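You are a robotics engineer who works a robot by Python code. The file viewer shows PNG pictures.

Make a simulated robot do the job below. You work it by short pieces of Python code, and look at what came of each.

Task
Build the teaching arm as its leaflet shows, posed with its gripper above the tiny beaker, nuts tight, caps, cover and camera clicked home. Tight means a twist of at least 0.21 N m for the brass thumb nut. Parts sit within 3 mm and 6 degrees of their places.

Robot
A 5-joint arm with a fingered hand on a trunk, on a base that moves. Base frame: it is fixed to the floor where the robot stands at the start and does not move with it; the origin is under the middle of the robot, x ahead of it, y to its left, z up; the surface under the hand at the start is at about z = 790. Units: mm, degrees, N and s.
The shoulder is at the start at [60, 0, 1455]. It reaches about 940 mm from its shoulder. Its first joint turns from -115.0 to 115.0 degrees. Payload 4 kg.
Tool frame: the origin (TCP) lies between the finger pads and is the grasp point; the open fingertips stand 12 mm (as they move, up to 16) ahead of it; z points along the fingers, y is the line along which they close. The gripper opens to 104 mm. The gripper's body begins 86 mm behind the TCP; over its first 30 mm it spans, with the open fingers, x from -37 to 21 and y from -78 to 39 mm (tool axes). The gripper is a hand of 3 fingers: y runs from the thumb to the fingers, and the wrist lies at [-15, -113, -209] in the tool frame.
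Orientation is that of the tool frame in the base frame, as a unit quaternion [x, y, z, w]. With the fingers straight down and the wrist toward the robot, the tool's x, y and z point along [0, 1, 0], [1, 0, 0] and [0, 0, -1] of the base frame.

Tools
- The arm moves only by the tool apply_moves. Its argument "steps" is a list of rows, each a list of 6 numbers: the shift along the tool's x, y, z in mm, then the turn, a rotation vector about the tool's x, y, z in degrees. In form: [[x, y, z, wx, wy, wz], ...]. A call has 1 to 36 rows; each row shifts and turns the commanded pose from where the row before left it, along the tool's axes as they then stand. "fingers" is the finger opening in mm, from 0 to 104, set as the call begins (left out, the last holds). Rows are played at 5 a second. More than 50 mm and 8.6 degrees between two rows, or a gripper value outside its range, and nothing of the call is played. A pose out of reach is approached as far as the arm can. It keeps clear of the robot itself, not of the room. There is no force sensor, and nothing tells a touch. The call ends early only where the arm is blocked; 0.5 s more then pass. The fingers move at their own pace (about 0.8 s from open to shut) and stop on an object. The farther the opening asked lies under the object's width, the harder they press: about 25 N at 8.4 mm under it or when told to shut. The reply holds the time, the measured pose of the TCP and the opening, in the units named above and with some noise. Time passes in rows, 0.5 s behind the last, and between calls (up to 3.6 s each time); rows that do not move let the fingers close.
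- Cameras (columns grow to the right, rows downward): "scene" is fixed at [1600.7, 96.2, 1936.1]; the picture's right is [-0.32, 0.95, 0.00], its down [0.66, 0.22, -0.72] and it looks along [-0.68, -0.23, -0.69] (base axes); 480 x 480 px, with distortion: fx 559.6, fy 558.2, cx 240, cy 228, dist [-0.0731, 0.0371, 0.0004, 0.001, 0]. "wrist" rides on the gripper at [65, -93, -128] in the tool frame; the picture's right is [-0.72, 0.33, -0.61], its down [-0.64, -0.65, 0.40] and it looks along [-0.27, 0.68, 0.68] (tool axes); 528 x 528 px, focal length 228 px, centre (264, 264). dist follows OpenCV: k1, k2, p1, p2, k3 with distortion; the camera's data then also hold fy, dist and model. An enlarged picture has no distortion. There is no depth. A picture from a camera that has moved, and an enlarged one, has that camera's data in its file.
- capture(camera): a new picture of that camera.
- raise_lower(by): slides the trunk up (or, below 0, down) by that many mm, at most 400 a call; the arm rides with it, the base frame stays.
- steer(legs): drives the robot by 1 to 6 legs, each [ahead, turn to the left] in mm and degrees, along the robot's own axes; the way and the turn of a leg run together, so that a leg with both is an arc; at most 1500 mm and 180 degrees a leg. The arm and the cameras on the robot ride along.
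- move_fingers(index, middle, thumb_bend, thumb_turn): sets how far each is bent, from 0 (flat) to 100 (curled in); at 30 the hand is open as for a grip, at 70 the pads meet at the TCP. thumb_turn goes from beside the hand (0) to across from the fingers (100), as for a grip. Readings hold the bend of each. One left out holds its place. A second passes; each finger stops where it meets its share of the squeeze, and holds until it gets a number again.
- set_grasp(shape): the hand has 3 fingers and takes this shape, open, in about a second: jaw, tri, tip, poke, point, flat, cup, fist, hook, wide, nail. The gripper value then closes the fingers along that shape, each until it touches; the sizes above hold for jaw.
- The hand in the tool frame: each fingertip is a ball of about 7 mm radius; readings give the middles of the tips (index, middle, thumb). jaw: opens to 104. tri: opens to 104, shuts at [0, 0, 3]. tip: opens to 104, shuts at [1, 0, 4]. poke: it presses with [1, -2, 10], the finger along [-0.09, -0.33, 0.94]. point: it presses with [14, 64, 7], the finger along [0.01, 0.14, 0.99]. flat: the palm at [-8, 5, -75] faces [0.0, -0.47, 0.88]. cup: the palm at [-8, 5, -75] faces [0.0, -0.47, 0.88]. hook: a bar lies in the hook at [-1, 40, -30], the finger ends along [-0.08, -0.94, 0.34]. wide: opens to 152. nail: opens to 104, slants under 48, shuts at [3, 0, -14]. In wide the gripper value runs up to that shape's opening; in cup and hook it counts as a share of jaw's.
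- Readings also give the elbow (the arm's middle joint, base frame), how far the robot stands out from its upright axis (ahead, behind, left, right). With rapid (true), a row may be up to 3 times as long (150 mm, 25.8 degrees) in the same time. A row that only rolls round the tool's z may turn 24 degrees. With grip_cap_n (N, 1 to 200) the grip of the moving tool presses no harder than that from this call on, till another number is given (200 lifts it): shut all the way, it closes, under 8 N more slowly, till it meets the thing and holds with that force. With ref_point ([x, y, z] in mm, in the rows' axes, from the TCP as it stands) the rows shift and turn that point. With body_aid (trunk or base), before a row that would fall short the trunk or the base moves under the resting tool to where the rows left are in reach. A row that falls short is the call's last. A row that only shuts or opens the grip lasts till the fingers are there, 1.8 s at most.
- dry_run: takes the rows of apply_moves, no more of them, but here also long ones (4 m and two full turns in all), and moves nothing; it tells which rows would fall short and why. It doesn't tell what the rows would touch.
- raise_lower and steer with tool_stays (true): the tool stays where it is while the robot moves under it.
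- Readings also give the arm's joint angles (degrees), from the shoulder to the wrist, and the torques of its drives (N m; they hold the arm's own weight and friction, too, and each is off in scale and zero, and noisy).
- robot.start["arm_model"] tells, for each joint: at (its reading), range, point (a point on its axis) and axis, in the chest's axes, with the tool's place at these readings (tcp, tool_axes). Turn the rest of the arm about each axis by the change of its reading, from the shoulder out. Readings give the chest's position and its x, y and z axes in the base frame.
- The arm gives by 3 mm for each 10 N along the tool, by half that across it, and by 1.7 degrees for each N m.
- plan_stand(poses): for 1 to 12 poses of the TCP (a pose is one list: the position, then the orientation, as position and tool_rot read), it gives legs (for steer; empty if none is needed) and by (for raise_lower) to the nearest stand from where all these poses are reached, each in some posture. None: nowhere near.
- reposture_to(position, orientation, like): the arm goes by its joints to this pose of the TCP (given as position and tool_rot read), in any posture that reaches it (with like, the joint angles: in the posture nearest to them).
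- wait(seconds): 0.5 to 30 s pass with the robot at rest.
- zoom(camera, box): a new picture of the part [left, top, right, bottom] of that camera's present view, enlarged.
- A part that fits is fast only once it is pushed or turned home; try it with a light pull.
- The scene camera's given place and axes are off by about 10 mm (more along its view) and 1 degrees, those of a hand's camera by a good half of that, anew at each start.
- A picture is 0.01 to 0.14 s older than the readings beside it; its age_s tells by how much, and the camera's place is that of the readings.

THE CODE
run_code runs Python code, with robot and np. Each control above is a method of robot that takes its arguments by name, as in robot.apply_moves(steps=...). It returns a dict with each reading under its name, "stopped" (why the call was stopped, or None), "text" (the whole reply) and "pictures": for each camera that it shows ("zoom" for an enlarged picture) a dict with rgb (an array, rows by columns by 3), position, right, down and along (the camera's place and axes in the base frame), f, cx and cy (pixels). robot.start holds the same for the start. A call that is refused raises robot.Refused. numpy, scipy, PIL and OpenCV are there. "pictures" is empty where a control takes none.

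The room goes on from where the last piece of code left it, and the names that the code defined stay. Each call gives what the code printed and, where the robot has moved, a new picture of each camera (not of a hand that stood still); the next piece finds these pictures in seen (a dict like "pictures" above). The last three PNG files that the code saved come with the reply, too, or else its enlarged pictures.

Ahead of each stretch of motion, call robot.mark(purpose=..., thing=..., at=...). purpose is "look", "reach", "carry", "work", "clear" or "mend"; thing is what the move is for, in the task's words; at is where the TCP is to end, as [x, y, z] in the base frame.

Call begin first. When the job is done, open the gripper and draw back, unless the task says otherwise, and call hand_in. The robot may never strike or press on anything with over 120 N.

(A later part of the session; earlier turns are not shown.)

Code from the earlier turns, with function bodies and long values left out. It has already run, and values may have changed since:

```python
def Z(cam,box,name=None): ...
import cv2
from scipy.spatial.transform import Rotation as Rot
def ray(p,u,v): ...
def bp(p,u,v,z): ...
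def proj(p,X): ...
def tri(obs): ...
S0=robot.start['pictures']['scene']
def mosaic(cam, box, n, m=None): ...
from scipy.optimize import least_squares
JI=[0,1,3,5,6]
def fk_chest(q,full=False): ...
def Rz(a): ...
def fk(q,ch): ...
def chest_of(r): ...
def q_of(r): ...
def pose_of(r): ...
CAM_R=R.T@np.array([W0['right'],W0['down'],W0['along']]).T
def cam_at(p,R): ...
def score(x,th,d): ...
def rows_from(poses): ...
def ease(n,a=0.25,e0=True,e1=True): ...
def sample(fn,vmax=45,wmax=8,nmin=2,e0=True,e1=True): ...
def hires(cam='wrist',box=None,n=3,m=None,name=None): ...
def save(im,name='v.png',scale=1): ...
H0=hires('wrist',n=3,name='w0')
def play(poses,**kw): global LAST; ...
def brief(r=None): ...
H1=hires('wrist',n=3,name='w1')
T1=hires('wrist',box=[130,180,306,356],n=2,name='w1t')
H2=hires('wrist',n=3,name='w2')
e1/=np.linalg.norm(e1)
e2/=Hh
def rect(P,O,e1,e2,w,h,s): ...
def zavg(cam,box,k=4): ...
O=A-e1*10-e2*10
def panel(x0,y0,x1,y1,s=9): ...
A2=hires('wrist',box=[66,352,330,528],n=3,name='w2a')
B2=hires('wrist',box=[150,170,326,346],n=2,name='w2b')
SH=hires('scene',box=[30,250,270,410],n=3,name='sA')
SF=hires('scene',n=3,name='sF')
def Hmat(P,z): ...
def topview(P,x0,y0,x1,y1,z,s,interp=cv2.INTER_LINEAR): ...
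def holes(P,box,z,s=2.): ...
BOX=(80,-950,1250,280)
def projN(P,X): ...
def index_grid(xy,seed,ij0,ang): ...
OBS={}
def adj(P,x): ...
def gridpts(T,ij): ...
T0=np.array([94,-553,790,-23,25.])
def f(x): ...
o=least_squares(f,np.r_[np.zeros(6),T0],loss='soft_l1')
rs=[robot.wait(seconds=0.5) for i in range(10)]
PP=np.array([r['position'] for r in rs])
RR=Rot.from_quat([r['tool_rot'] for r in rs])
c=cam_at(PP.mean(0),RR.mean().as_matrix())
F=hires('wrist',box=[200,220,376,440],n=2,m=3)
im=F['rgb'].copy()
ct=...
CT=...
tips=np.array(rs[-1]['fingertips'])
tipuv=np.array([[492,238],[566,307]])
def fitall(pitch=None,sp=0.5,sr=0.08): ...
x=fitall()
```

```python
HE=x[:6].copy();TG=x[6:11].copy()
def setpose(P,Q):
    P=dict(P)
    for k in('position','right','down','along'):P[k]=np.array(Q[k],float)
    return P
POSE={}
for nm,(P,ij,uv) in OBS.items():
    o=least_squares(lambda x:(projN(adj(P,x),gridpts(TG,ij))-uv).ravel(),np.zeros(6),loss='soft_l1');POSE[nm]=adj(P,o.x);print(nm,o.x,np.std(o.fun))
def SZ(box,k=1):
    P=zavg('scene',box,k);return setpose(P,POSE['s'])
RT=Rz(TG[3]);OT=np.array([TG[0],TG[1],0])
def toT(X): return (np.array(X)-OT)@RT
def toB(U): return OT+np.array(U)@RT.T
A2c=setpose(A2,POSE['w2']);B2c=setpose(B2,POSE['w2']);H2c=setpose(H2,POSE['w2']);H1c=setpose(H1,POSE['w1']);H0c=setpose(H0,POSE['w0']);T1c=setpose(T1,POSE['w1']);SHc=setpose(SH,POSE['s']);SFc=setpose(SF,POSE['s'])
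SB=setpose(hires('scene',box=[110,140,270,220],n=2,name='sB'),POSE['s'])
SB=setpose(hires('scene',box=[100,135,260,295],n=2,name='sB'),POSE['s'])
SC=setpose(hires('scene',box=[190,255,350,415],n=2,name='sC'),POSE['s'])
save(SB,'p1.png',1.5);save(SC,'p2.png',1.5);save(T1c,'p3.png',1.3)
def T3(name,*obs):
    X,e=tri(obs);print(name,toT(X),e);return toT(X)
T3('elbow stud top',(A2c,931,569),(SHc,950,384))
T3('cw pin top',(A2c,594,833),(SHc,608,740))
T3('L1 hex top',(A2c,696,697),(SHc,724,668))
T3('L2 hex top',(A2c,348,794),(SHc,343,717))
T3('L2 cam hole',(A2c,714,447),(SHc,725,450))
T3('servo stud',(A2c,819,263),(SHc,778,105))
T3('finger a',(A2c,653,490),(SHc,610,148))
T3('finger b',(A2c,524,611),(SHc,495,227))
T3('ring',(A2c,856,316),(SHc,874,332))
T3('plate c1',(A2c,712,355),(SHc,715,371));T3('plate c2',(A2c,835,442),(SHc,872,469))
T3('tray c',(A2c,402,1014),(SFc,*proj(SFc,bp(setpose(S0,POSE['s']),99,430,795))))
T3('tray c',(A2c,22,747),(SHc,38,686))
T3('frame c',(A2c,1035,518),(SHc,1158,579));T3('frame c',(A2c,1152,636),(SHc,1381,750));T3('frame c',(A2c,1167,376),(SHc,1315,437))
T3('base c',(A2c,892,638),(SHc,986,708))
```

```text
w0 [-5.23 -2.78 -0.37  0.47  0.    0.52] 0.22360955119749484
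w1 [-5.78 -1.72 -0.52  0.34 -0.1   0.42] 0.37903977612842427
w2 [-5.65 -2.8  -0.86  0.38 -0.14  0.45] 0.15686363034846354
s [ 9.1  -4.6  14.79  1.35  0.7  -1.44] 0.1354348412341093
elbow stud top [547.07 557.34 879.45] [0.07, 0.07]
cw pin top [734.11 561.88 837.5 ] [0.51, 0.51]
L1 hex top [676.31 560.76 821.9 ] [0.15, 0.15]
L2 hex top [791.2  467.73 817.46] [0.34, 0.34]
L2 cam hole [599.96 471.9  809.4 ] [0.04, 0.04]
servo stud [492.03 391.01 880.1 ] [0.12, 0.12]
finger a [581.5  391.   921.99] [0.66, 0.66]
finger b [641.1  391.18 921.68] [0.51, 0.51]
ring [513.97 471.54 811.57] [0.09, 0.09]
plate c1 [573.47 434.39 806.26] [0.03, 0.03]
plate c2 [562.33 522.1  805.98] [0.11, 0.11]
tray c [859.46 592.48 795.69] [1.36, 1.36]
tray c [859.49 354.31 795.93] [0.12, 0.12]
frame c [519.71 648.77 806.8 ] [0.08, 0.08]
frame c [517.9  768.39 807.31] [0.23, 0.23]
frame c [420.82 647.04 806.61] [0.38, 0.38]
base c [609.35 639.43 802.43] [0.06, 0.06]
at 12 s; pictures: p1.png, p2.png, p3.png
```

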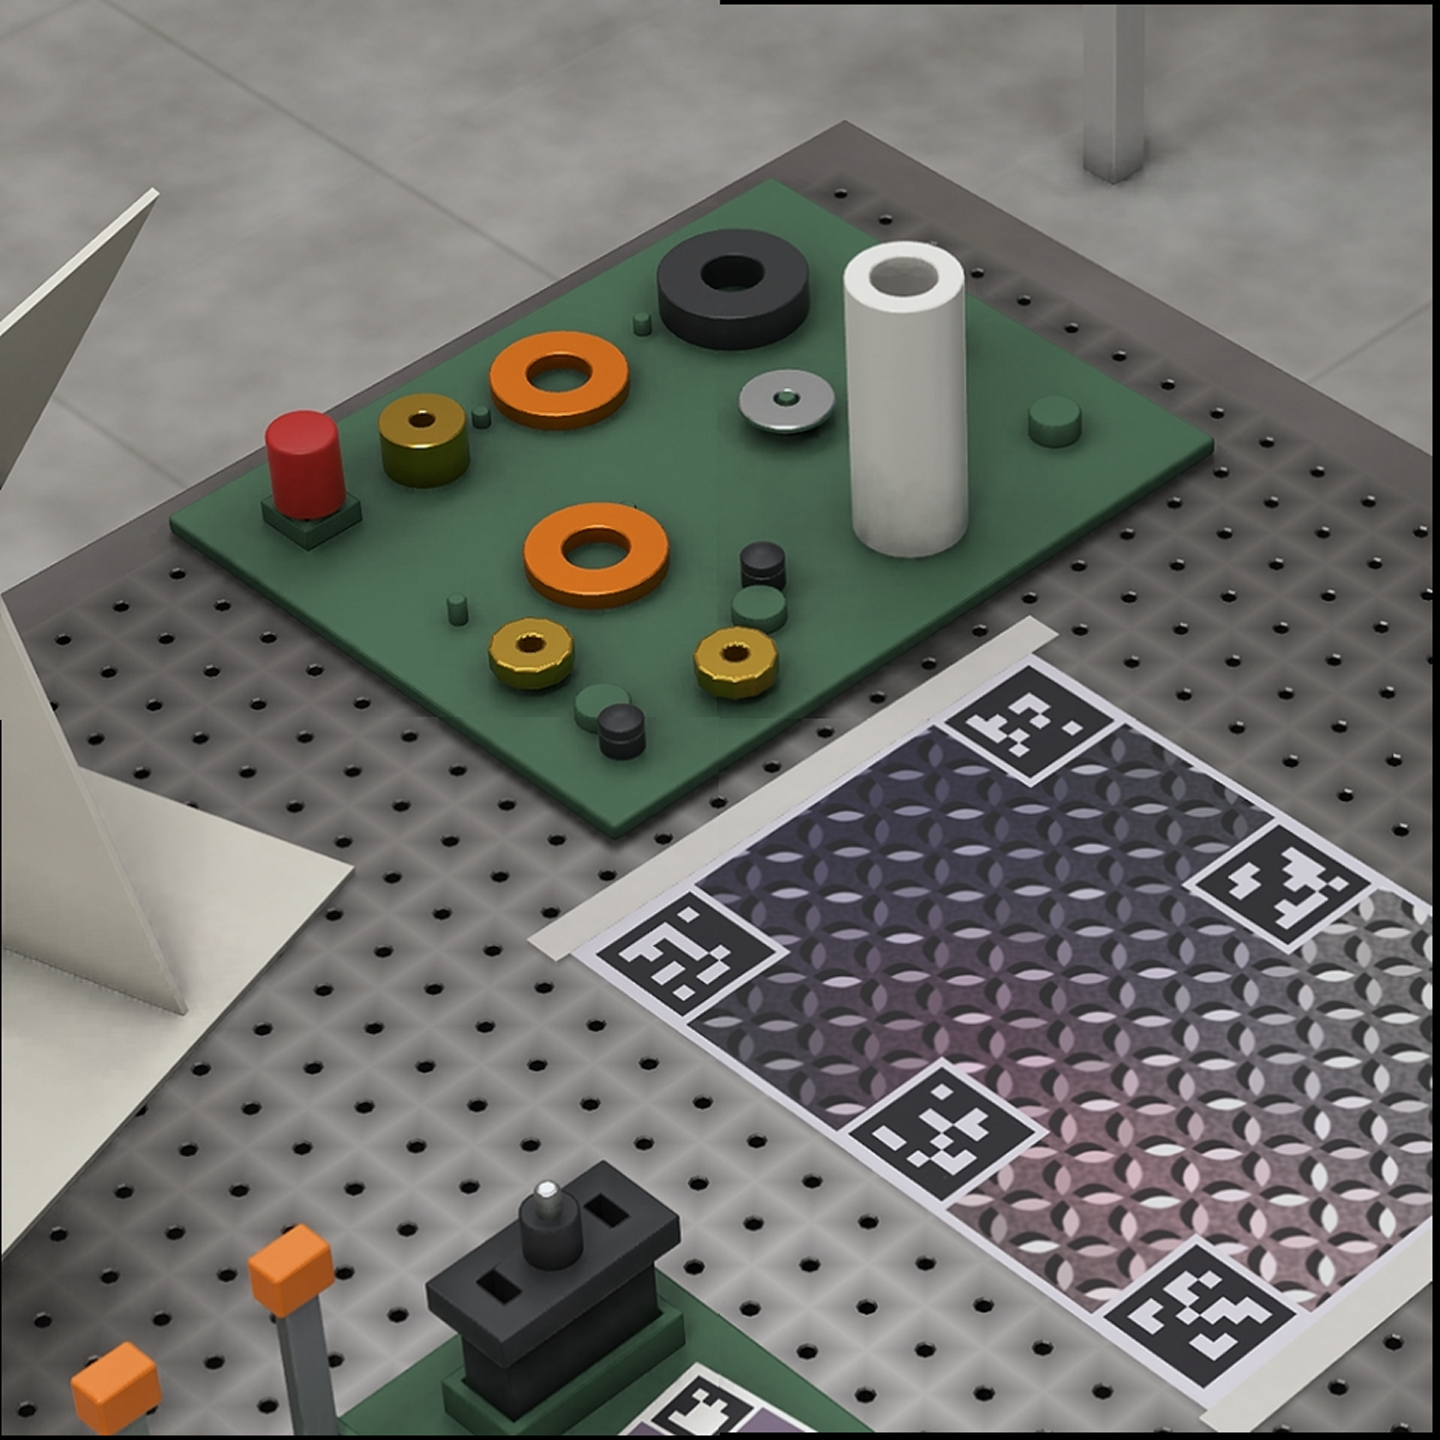

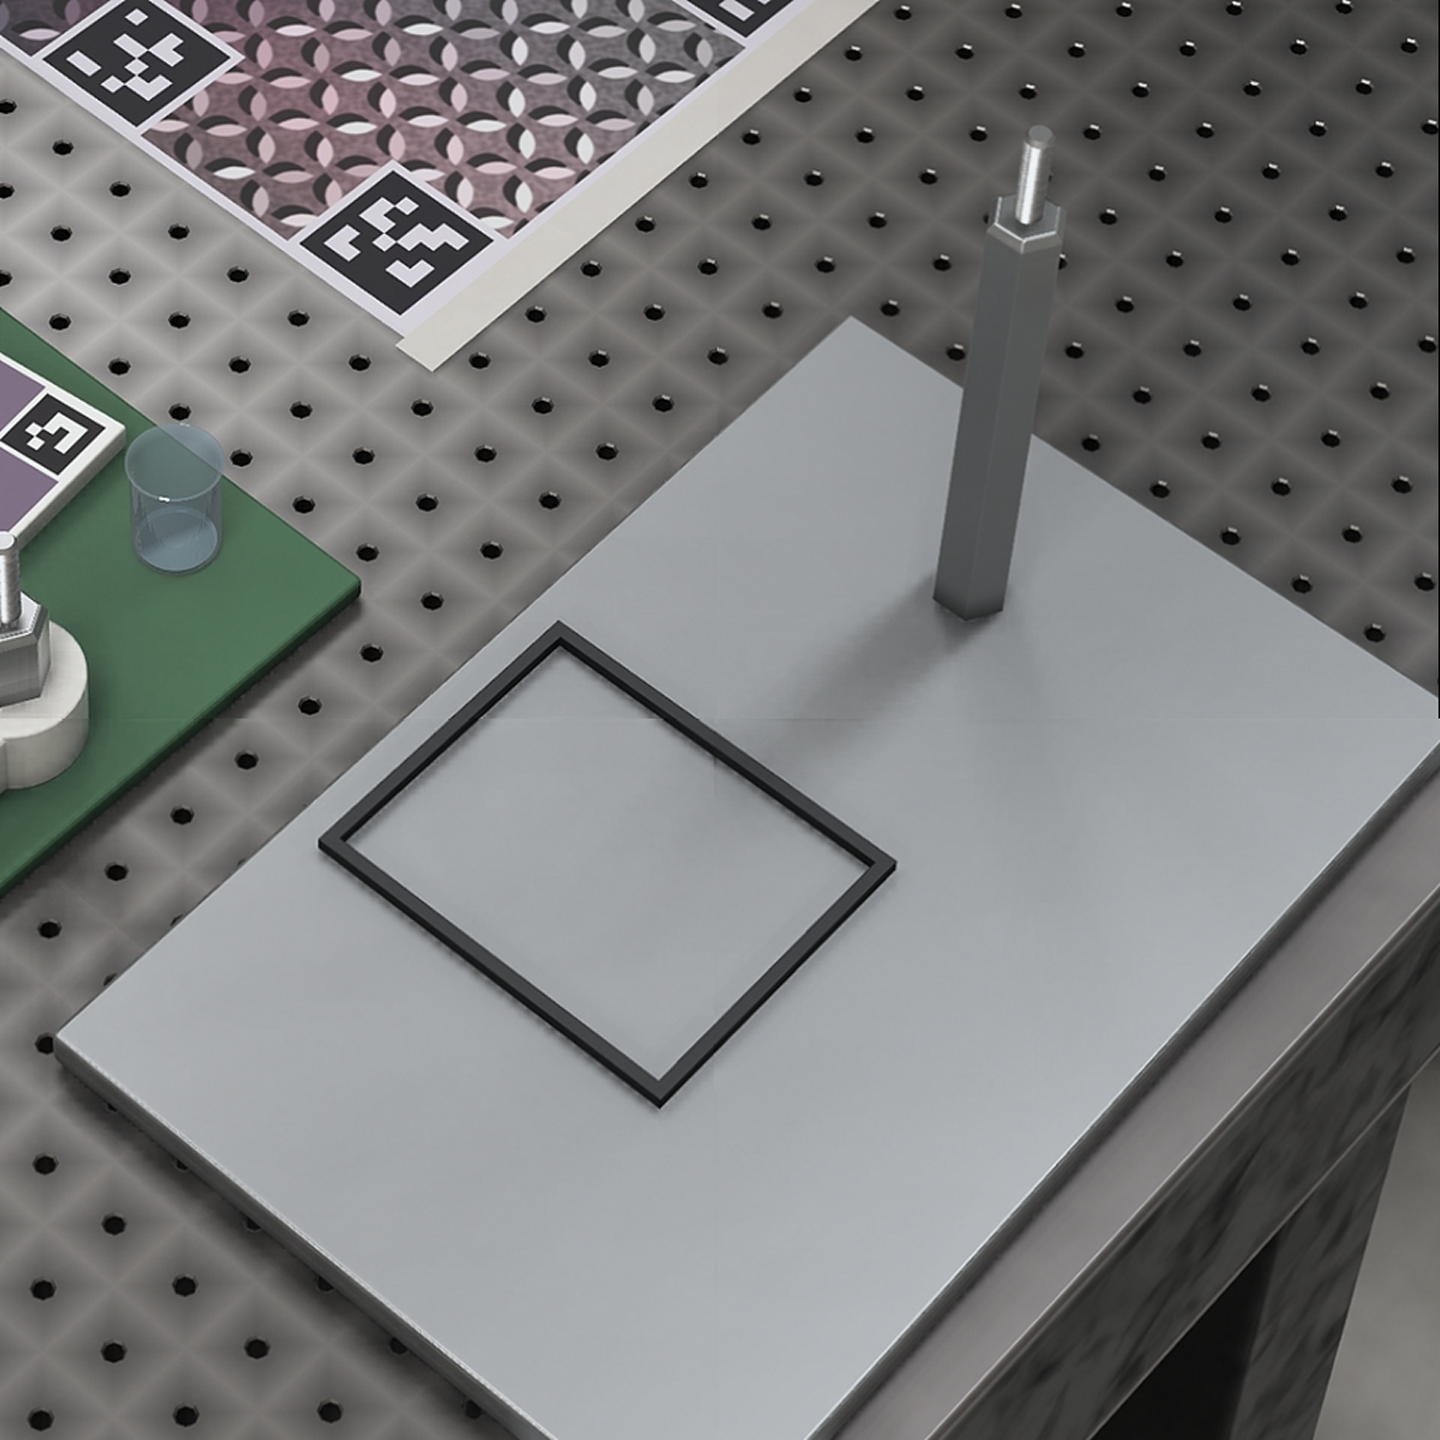

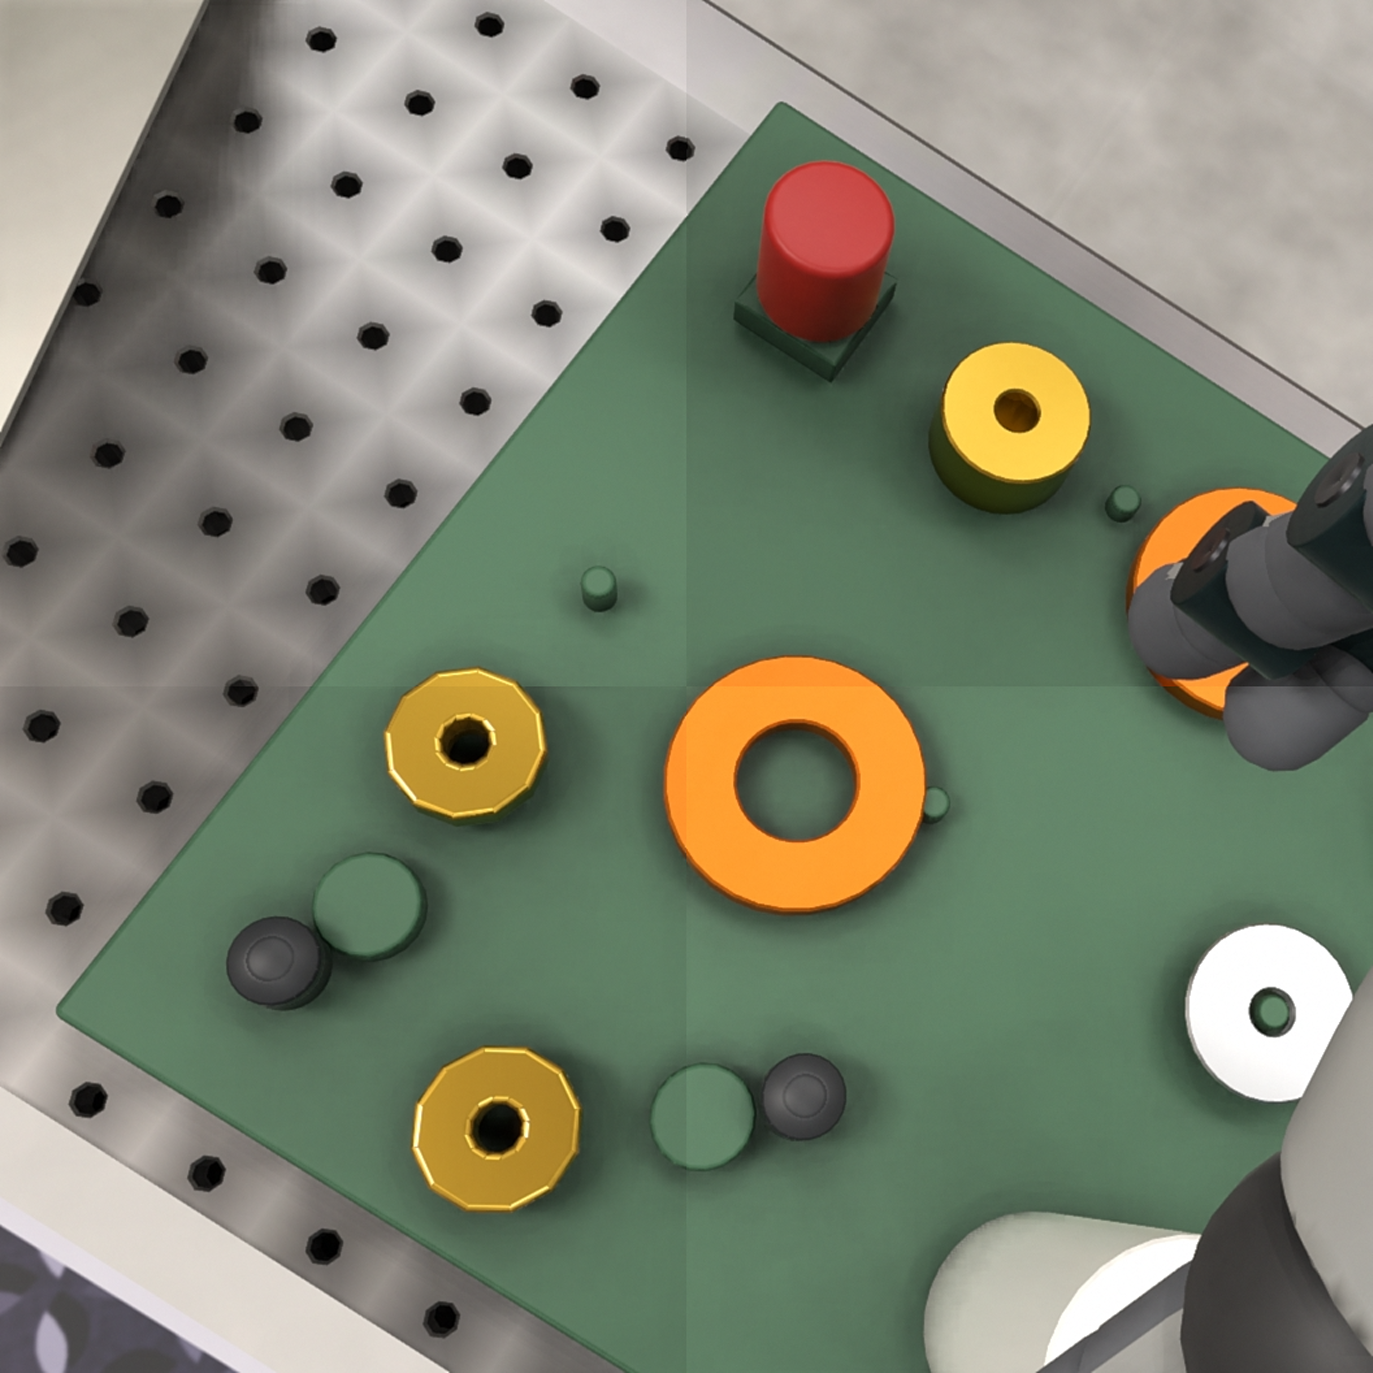

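```python
from scipy.ndimage import map_coordinates,gaussian_filter
def shape_pts(kind,x,n=72):
    # table-frame outline; returns points and outward normals
    if kind=='c':
        a=np.linspace(0,2*np.pi,n,endpoint=False);N=np.c_[np.cos(a),np.sin(a),0*a];return x[:3]+x[3]*N,N
    if kind=='h': # u,v,z,across flats/2,angle of a flat's normal
        V=[(x[4]+60*k,x[3],x[3]*0.577) for k in range(6)]
    if kind=='r': # u,v,z,half length,half width,angle
        V=[(x[5],x[3],x[4]),(x[5]+90,x[4],x[3]),(x[5]+180,x[3],x[4]),(x[5]+270,x[4],x[3])]
    Ps=[];Ns=[]
    for a,d,l in V:
        nn=np.array([np.cos(np.radians(a)),np.sin(np.radians(a)),0]);tt=np.array([-nn[1],nn[0],0])
        for t in np.linspace(-.75,.75,n//len(V)): Ps.append(x[:3]+nn*d+tt*l*t);Ns.append(nn)
    return np.array(Ps),np.array(Ns)
def edge_obs(P,X,N,w):
    uv=projN(P,toB(X));tan=projN(P,toB(X+np.cross([0,0,1],N)*0.1))-uv
    tan/=np.linalg.norm(tan,axis=1)[:,None];nr=np.c_[tan[:,1],-tan[:,0]]
    if 'sm' not in P: P['sm']=gaussian_filter(P['rgb'].astype(np.float32),(0.8,0.8,0))
    t=np.arange(-w,w+.01,0.25);S=uv[:,None,:]+nr[:,None,:]*t[None,:,None]
    I=np.stack([map_coordinates(P['sm'][...,c],[S[...,1]-.5,S[...,0]-.5],order=1,mode='nearest') for c in range(3)],-1)
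    G=np.linalg.norm(I[:,4:]-I[:,:-4],axis=2);tt=t[2:-2];k=G.argmax(1)
    ok=(k>0)&(k<len(tt)-1)&(G.max(1)>5)
    return uv+nr*tt[k][:,None],nr,ok
def fitshape(kind,x0,views,w=(5,3,2),fixed=(),name=None,mask=None):
    x=np.array(x0,float);free=[i for i in range(len(x)) if i not in fixed]
    for ww in w:
        X,N=shape_pts(kind,x);E=[edge_obs(P,X,N,ww) for P in views]
        if mask: E=[(e,n,ok&mask(X,N,P)) for (e,n,ok),P in zip(E,views)]
        def f(y):
            xx=x.copy();xx[free]=y;X,N=shape_pts(kind,xx)
            return np.concatenate([(((projN(P,toB(X))-e)*n).sum(1))[ok] for P,(e,n,ok) in zip(views,E)])
        o=least_squares(f,x[free],loss='cauchy',f_scale=0.5);x[free]=o.x
    if name: print(name,x,'n',len(o.fun),'med',np.median(np.abs(o.fun)).round(2))
    return x
G={}
s=1.5
for nm,a,b,r in [('black',(527,233),(733,275),29),('blackhole',(530,233),(733,273),11),('orangeA',(389,305),(559,373),26),('orangeAhole',(389,305),(559,373),12.5),('orangeB',(393,514),(596,549),26),('cw',(285,370),(422,419),16),('cwhole',(285,370),(422,419),4.5),('cam',(191,423),(302,434),13),('washA',(546,380),(787,399),18),('nutA',(339,628),(531,645),14.5),('nutB',(475,658),(736,654),14.5),('tube',(681,514),(903,276),19),('tubehole',(681,514),(903,276),11)]:
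    X=toT(tri([(B2c,*a),(SB,b[0]/s,b[1]/s)])[0]);G[nm]=fitshape('c',[*X,r],[B2c,SB],name=nm)
G['washB']=fitshape('c',[*toT(bp(B2c,640,314,G['washA'][2])),G['washA'][3]],[B2c],fixed=(2,),name='washB')
fitshape('c',[*G['washA'][:3],4.5],[T1c],fixed=(2,),name='wash hole',w=(4,2))
fitshape('c',[*G['nutA'][:3],4.5],[T1c],fixed=(2,),name='nut hole',w=(4,2))
T3('capA top',(T1c,804/1.3,1095/1.3),(SB,763/s,551/s));T3('capB top',(T1c,269/1.3,958/1.3),(SB,621/s,714/s))
T3('stub',(T1c,702/1.3,1116/1.3),(SB,759/s,603/s));T3('stub',(T1c,369/1.3,905/1.3),(SB,602/s,702/s));T3('pin',(T1c,937/1.3,803/1.3),(B2c,421,467));T3('pin',(T1c,1123/1.3,500/1.3),(SB,481/s,411/s));T3('pin',(B2c,457,249),(SB,642/s,318/s))
T3('tray1',(T1c,57/1.3,1012/1.3),(SB,615/s,830/s));T3('tray1',(B2c,570,84),(SB,770/s,179/s))
T3('post top',(A2c,1537,576),(SC,1040/s,135/s))
T3('hex top',(A2c,1495,526),(SC,1027/s,216/s))
for nm,(u,v) in dict(beakerbot=(178,541)).items(): print(nm,toT(bp(SC,u/s,v/s,796)))
```

```text
black [ 87.22  33.49 812.97  28.6 ] n 137 med 0.29
blackhole [ 87.41  33.27 812.92  12.15] n 144 med 0.27
orangeA [167.82  24.82 804.69  25.56] n 144 med 0.25
orangeAhole [167.92  24.78 804.7   12.1 ] n 144 med 0.25
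orangeB [227.24 111.18 804.7   25.51] n 144 med 0.26
cw [231.25  23.02 816.67  15.52] n 144 med 0.26
cwhole [231.16  23.07 816.73   4.7 ] n 144 med 0.24
cam [281.29  19.57 837.17  12.45] n 132 med 0.34
washA [122.49  99.61 808.04  17.6 ] n 143 med 0.26
nutA [283.02 140.03 810.45  14.17] n 140 med 0.29
nutB [237.36 194.5  810.8   14.08] n 140 med 0.26
tube [132.58 174.22 906.65  20.84] n 143 med 0.24
tubehole [132.6  174.25 906.64  11.93] n 144 med 0.25
washB [ 57.75  99.73 808.04  17.65] n 72 med 0.25
wash hole [122.12  98.85 808.04   4.93] n 72 med 0.14
nut hole [282.99 139.58 810.45   4.7 ] n 72 med 0.4
capA top [193.25 161.37 812.21] [0.41, 0.41]
capB top [287.23 190.58 812.19] [0.45, 0.45]
stub [207.12 173.74 803.75] [0.25, 0.25]
stub [280.67 173.41 803.11] [0.09, 0.09]
pin [201.67  99.02 804.36] [0.3, 0.3]
pin [202.21  20.19 803.56] [0.25, 0.25]
pin [122.01  19.77 803.17] [0.16, 0.16]
tray1 [315.9  217.8  794.76] [0.37, 0.37]
tray1 [ 18.59 -18.96 796.55] [0.54, 0.54]
post top [330.08 722.28 990.86] [0.02, 0.02]
hex top [330.33 721.7  959.14] [0.71, 0.71]
beakerbot [468.14 543.66 796.  ]
at 12 s; pictures: none, as the robot has not moved
```

```python
def topT(P,u0,v0,u1,v1,z,s):
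    M=np.array([[1,0,-.5],[0,1,-.5],[0,0,1]])@Hmat(P,z)@np.array([[RT[0,0],RT[0,1],OT[0]],[RT[1,0],RT[1,1],OT[1]],[0,0,1]])@np.array([[1/s,0,u0],[0,-1/s,v1],[0,0,1]])
    W,H=int((u1-u0)*s),int((v1-v0)*s)
    im=cv2.warpPerspective(P['rgb'],M,(W,H),flags=cv2.INTER_CUBIC|cv2.WARP_INVERSE_MAP)
    w=M[2,0]*np.arange(W)[None,:]+M[2,1]*np.arange(H)[:,None]+M[2,2];im[w<=0]=0
    return im
def gridlines(im,u0,v0,u1,v1,s,step):
    im=im.copy()
    for u in np.arange(np.ceil(u0/step)*step,u1,step):
        x=int(round((u-u0)*s));cv2.line(im,(x,0),(x,im.shape[0]),(255,255,0),1);cv2.putText(im,str(int(u)),(x+2,12),0,0.4,(255,0,0),1)
    for v in np.arange(np.ceil(v0/step)*step,v1,step):
        y=int(round((v1-v)*s));cv2.line(im,(0,y),(im.shape[1],y),(255,255,0),1);cv2.putText(im,str(int(v)),(2,y-2),0,0.4,(255,0,0),1)
    return im
bx=(-1200,-300,1600,2500)
a=gridlines(topT(H2c,*bx,0,0.3),*bx,0.3,250);b=gridlines(topT(SFc,*bx,0,0.3),*bx,0.3,250)
save(np.hstack([a,b]))
print('base',toT([2.7,0,0]),'heading',-TG[3])
S1=setpose(S0,POSE['s'])
for n,(u,v) in dict(c1=(195,149),c2=(420,277)).items(): print(n,toT(bp(S1,u,v,789.2)))
Q=SZ([300,0,480,180]);save(Q,'p2.png',2)
```

```text
base [-307.1   470.42    0.  ] heading 23.392743560481374
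c1 [-34.64 -28.38 789.2 ]
c2 [-38.1  871.29 789.2 ]
at 12 s; pictures: v.png, p2.png
```

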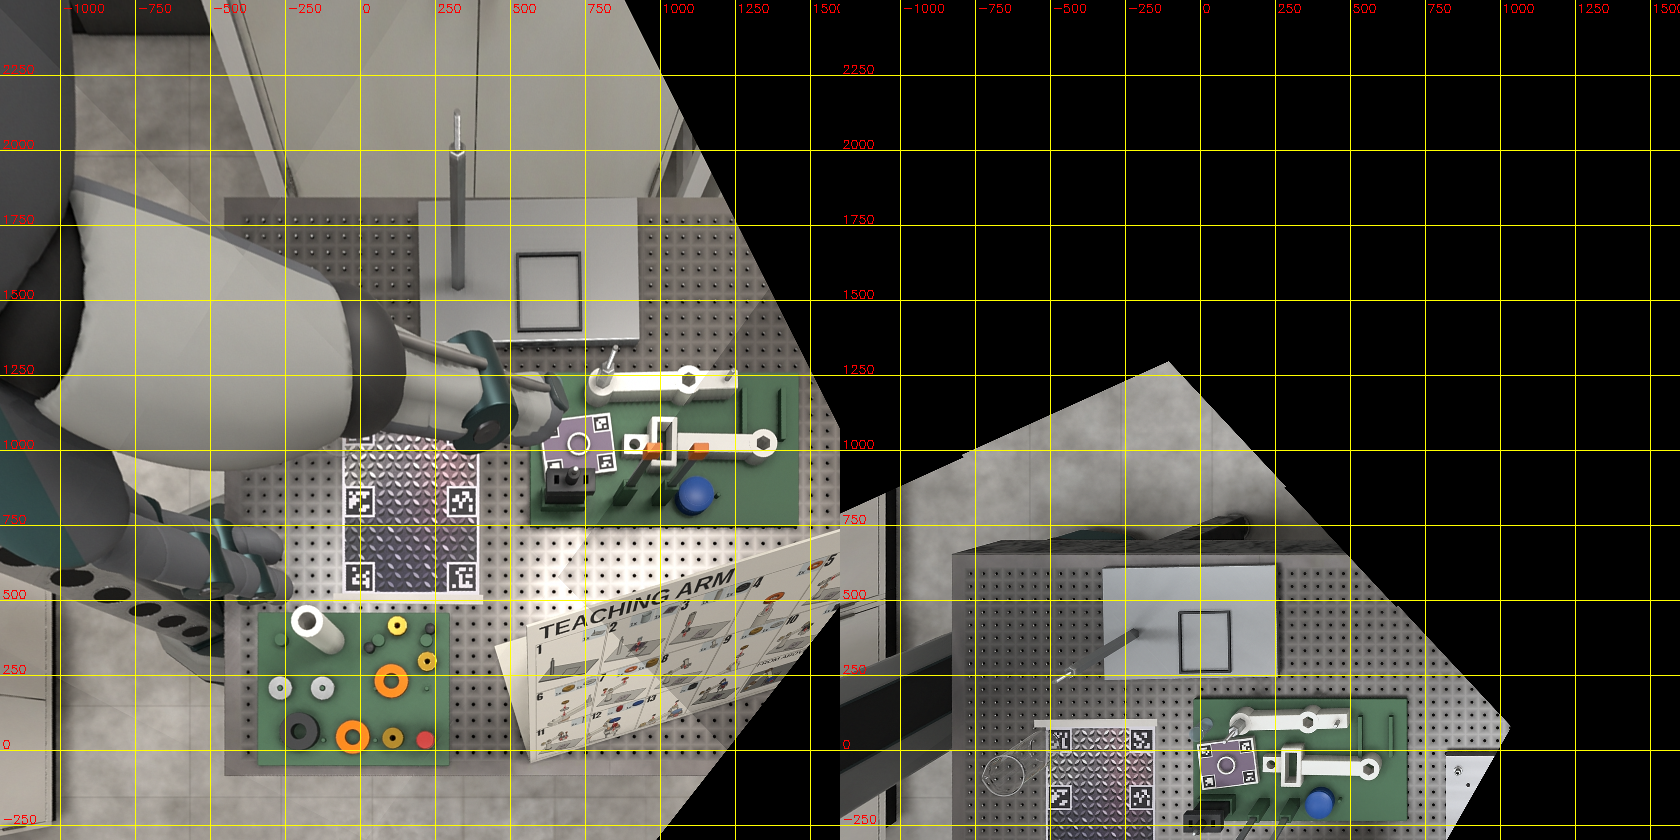

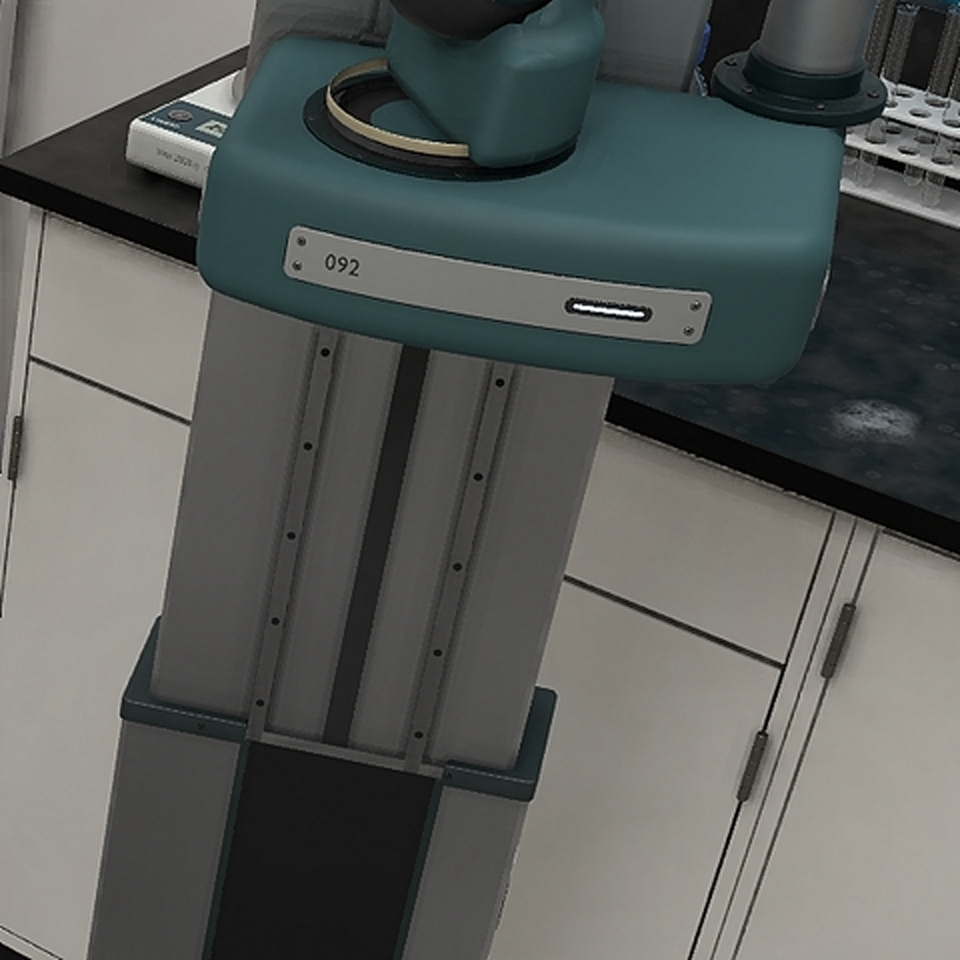

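```python
for z in (800,900,950,1000,1050,1100):
    print(z,'collar',bp(Q,61,350,z),bp(Q,266,392,z),' cab',toT(bp(H2c,1385,1305,z)),toT(bp(H2c,1282,1320,z)))
for z in (1230,1260,1290,1320,1355):
    print(z,'chest',bp(Q,105,140,z),bp(Q,385,190,z),'j1',bp(Q,222,55,z),'mast',bp(Q,400,45,z))
for z in (0,100): print('leg',toT(bp(S1,315,432,z)))
print('counter',[toT(bp(H2c,1412,555,z)) for z in (860,900)],toT(bp(H2c,1035,615,0)),toT(bp(H2c,908,350,100)))
C2=setpose(hires('wrist',box=[220,340,528,528],n=2,m=1),POSE['w2'])
C2=setpose(hires('wrist',box=[220,220,528,528],n=2),POSE['w2']);save(C2,'p1.png')
for z in (0,100,200,300): print(z,toT(bp(H2c,835,625,z)),toT(bp(S1,388,333,z)))
```

```text
800 collar [-219.34 -161.19  800.  ] [-218.73  131.76  800.  ]  cab [-346.36 1838.27  800.  ] [-121.15 1571.95  800.  ]
900 collar [ -59.58 -138.02  900.  ] [-59.02 128.98 900.  ]  cab [-248.46 1574.87  900.  ] [ -55.65 1346.86  900.  ]
950 collar [  20.3  -126.44  950.  ] [ 20.83 127.59 950.  ]  cab [-199.51 1443.17  950.  ] [ -22.91 1234.32  950.  ]
1000 collar [ 100.18 -114.86 1000.  ] [ 100.68  126.2  1000.  ]  cab [-150.56 1311.47 1000.  ] [   9.84 1121.77 1000.  ]
1050 collar [ 180.06 -103.27 1050.  ] [ 180.53  124.82 1050.  ]  cab [-101.61 1179.76 1050.  ] [  42.59 1009.23 1050.  ]
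1100 collar [ 259.94  -91.69 1100.  ] [ 260.39  123.43 1100.  ]  cab [ -52.66 1048.06 1100.  ] [  75.34  896.69 1100.  ]
1230 chest [  25.17 -111.5  1230.  ] [  31.46  192.8  1230.  ] j1 [-272.58  -23.8  1230.  ] mast [-395.7   184.85 1230.  ]
1260 chest [  92.08 -102.41 1260.  ] [  98.1   188.84 1260.  ] j1 [-192.89  -18.47 1260.  ] mast [-310.73  181.23 1260.  ]
1290 chest [ 158.99  -93.31 1290.  ] [ 164.74  184.87 1290.  ] j1 [-113.2   -13.14 1290.  ] mast [-225.76  177.61 1290.  ]
1320 chest [ 225.9   -84.22 1320.  ] [ 231.39  180.91 1320.  ] j1 [ -33.51   -7.81 1320.  ] mast [-140.79  173.98 1320.  ]
1355 chest [ 303.97  -73.61 1355.  ] [ 309.14  176.29 1355.  ] j1 [  59.46   -1.59 1355.  ] mast [ -41.65  169.76 1355.  ]
leg [144.4  756.77   0.  ]
leg [194.19 779.26 100.  ]
counter [array([-990.71,  550.32,  860.  ]), array([-907.27,  516.12,  900.  ])] [-1026.04   515.62     0.  ] [-932.85 -216.33  100.  ]
0 [-469.42  215.89    0.  ] [-437.06  712.77    0.  ]
100 [-415.67  201.95  100.  ] [-357.13  737.55  100.  ]
200 [-361.93  188.01  200.  ] [-277.2   762.32  200.  ]
300 [-308.18  174.06  300.  ] [-197.26  787.09  300.  ]
at 12 s; pictures: p1.png
```

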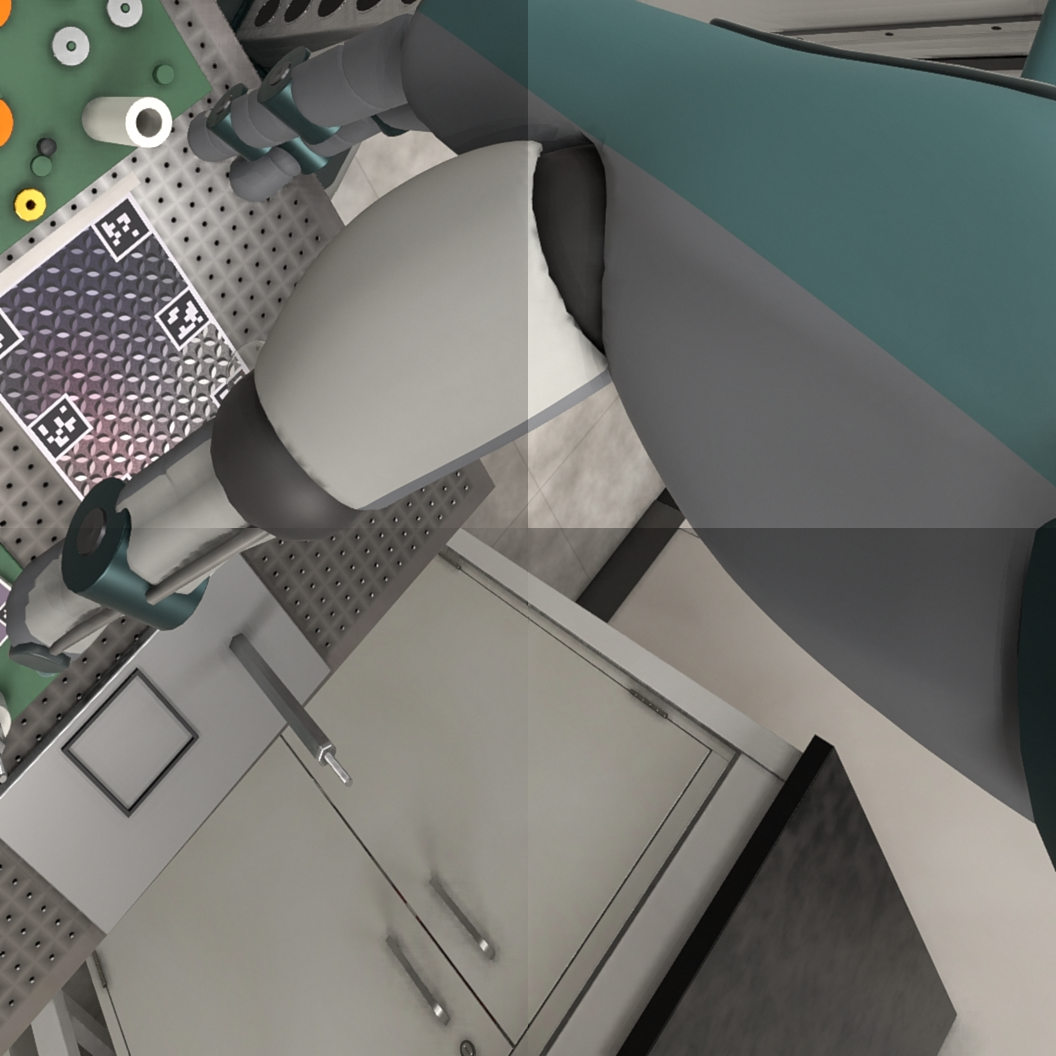

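```python
C3=setpose(Z('wrist',[374,374,528,528]),POSE['w2'])
for z in (850,875,900,925): print(z,toT(bp(C2,830,745,z)),toT(bp(C2,957,1015,z)))
print('wall',toT(bp(C2,580,598,0)),toT(bp(C2,668,490,0)))
Q=SZ([280,330,400,450],3);im=np.clip((Q['rgb']/255.)**0.5*255,0,255).astype(np.uint8);save(im,'p1.png',2)
bx=(430,350,830,610)
a=gridlines(topT(SHc,*bx,806,3.6),*bx,3.6,50);save(a,'p2.png')
Q=SZ([140,255,220,335],3);save(Q,'p3.png',2.5);SP=Q
```

```text
850 [-293.32 1722.6   850.  ] [-298.5  2639.38  850.  ]
875 [-269.   1656.12  875.  ] [-273.98 2537.38  875.  ]
900 [-244.68 1589.65  900.  ] [-249.46 2435.37  900.  ]
925 [-220.37 1523.18  925.  ] [-224.95 2333.37  925.  ]
wall [-506.52 2384.29    0.  ] [-962.12 2399.32    0.  ]
at 12 s; pictures: p1.png, p2.png, p3.png
```

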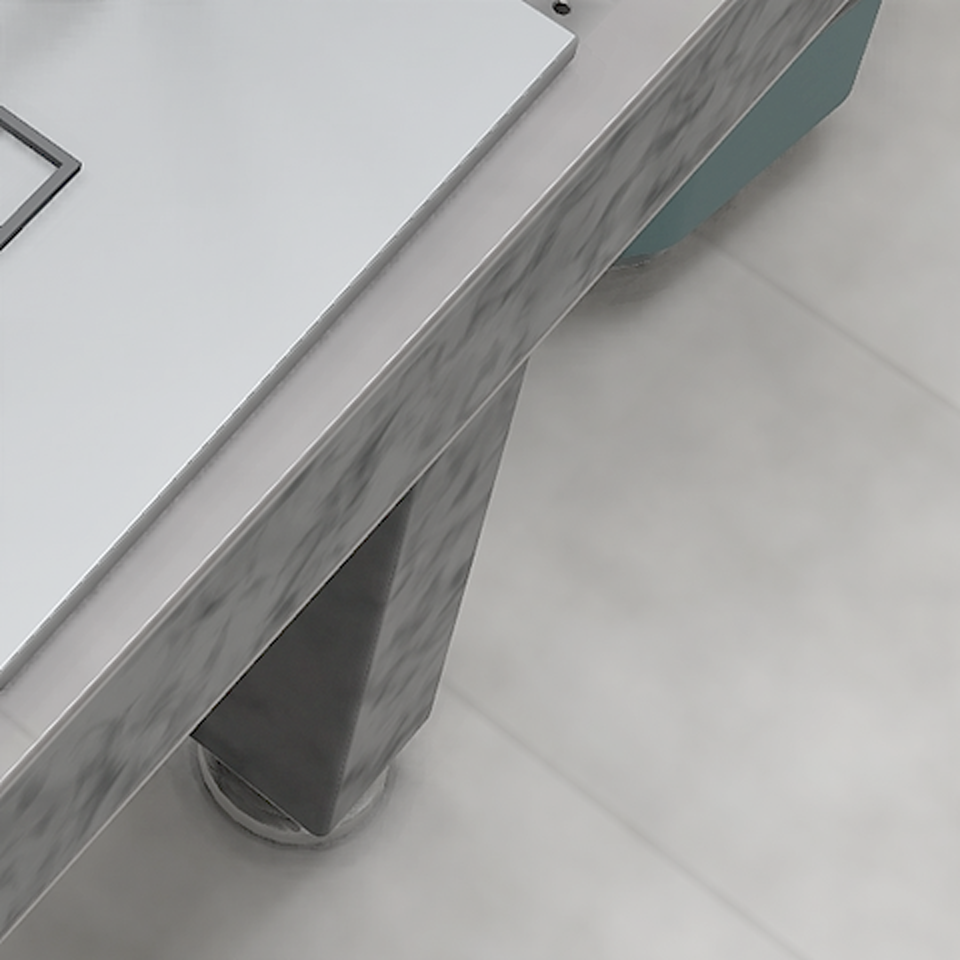

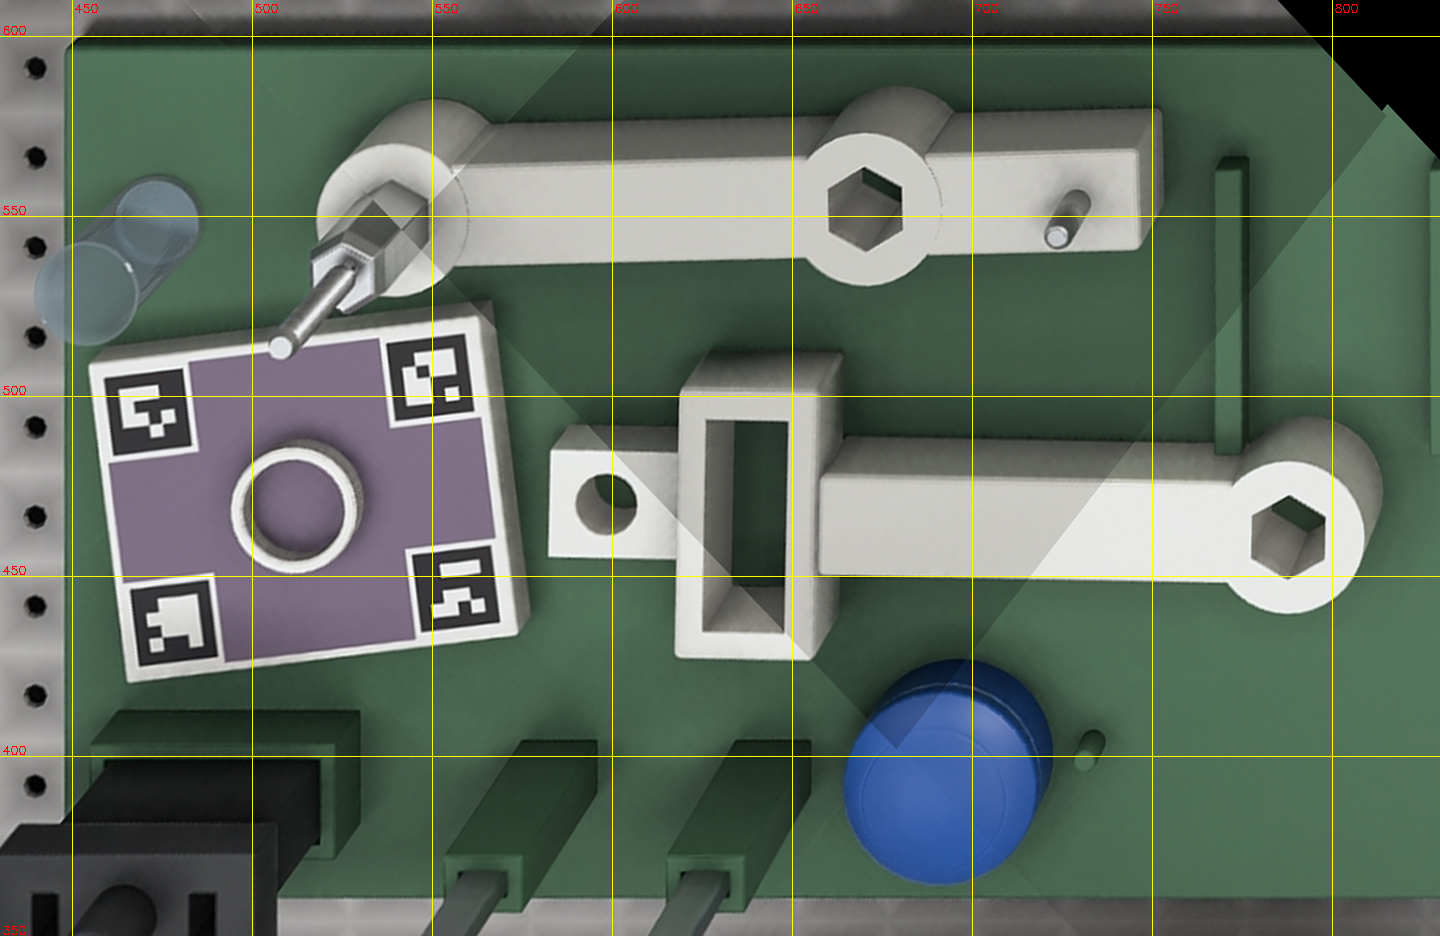

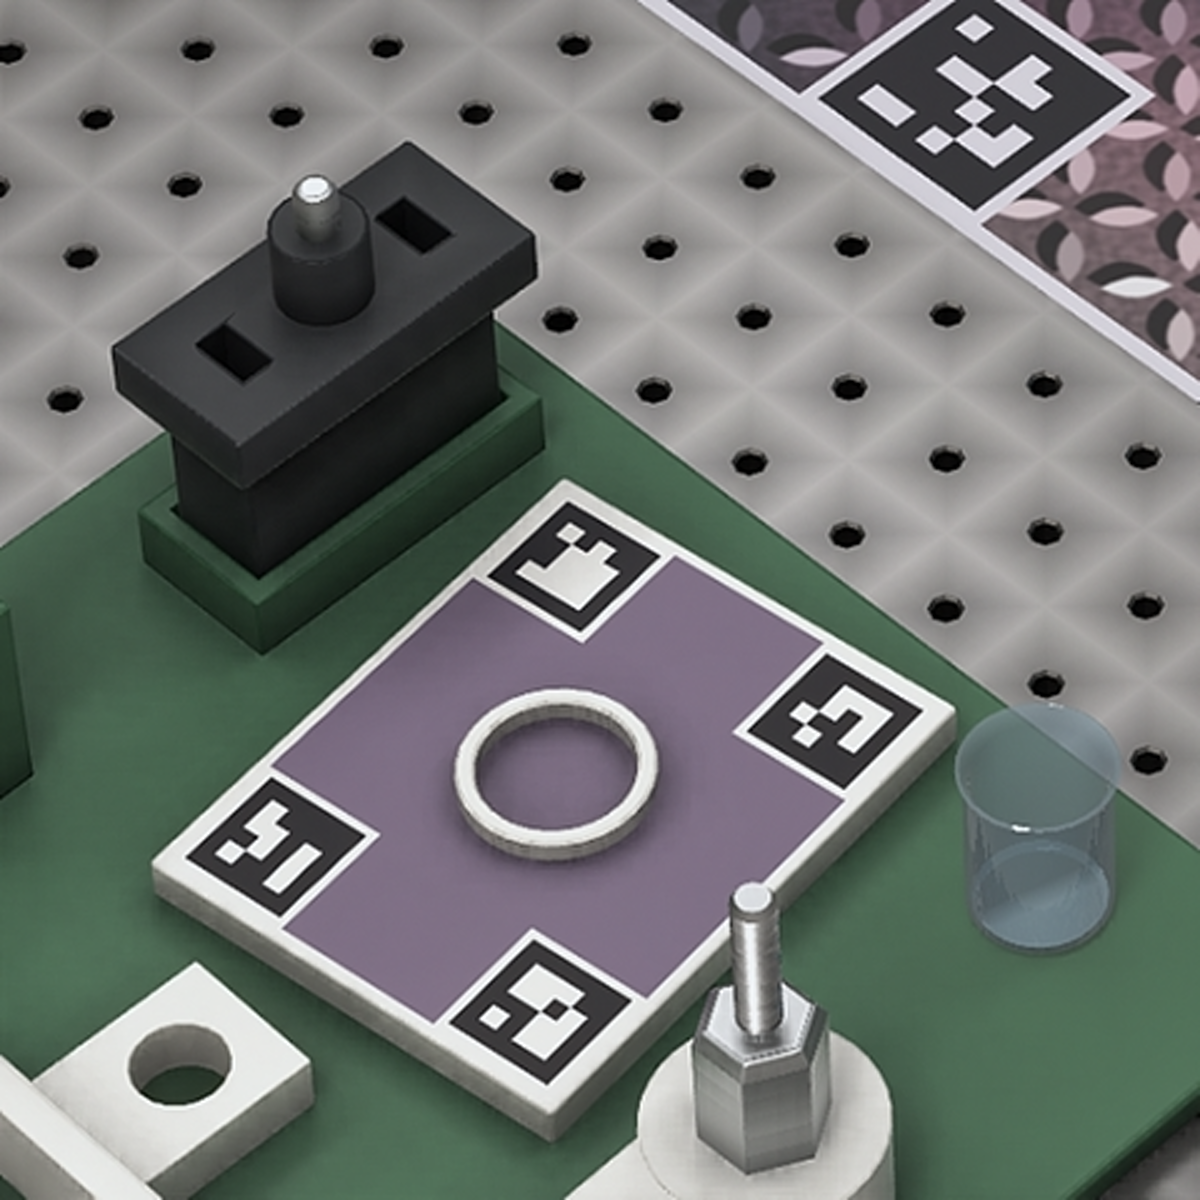

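```python
def panel2(x0,y0,x1,y1,s,k=8,r=20):
    O2=O+e1*x0/3.6+e2*y0/3.6;w=(x1-x0)/3.6;h=(y1-y0)/3.6
    uv=np.array([proj(H2,O2+e1*a+e2*b)/3 for a in(0,w) for b in (0,h)])
    c=(uv.min(0)+uv.max(0))/2;r=max(r,(uv.max(0)-uv.min(0)).max()/2);c=np.clip(c,r,528-r)
    return rect(zavg('wrist',[c[0]-r,c[1]-r,c[0]+r,c[1]+r],k),O2,e1,e2,w,h,s)
a=panel2(1325,845,1425,955,20);b=panel2(1035,880,1135,990,20);c=panel2(470,270,570,380,20)
t=topT(SP,444,400,584,540,806,4)
t=cv2.warpAffine(t,cv2.getRotationMatrix2D((280,274),-97.2,1),(560,560))
t=cv2.resize(t,(a.shape[0],a.shape[0]))
def norm(a): a=a.astype(float);return np.clip((a-20)*1.5,0,255).astype(np.uint8)
save(np.hstack([norm(a),t]),'p1.png');save(np.hstack([norm(b),norm(c)]),'p2.png')
a=np.hstack([panel(80,740,375,1065,7),panel(650,420,940,745,7)]);save(a,'p3.png')
```

```text
at 12 s; pictures: p1.png, p2.png, p3.png
```

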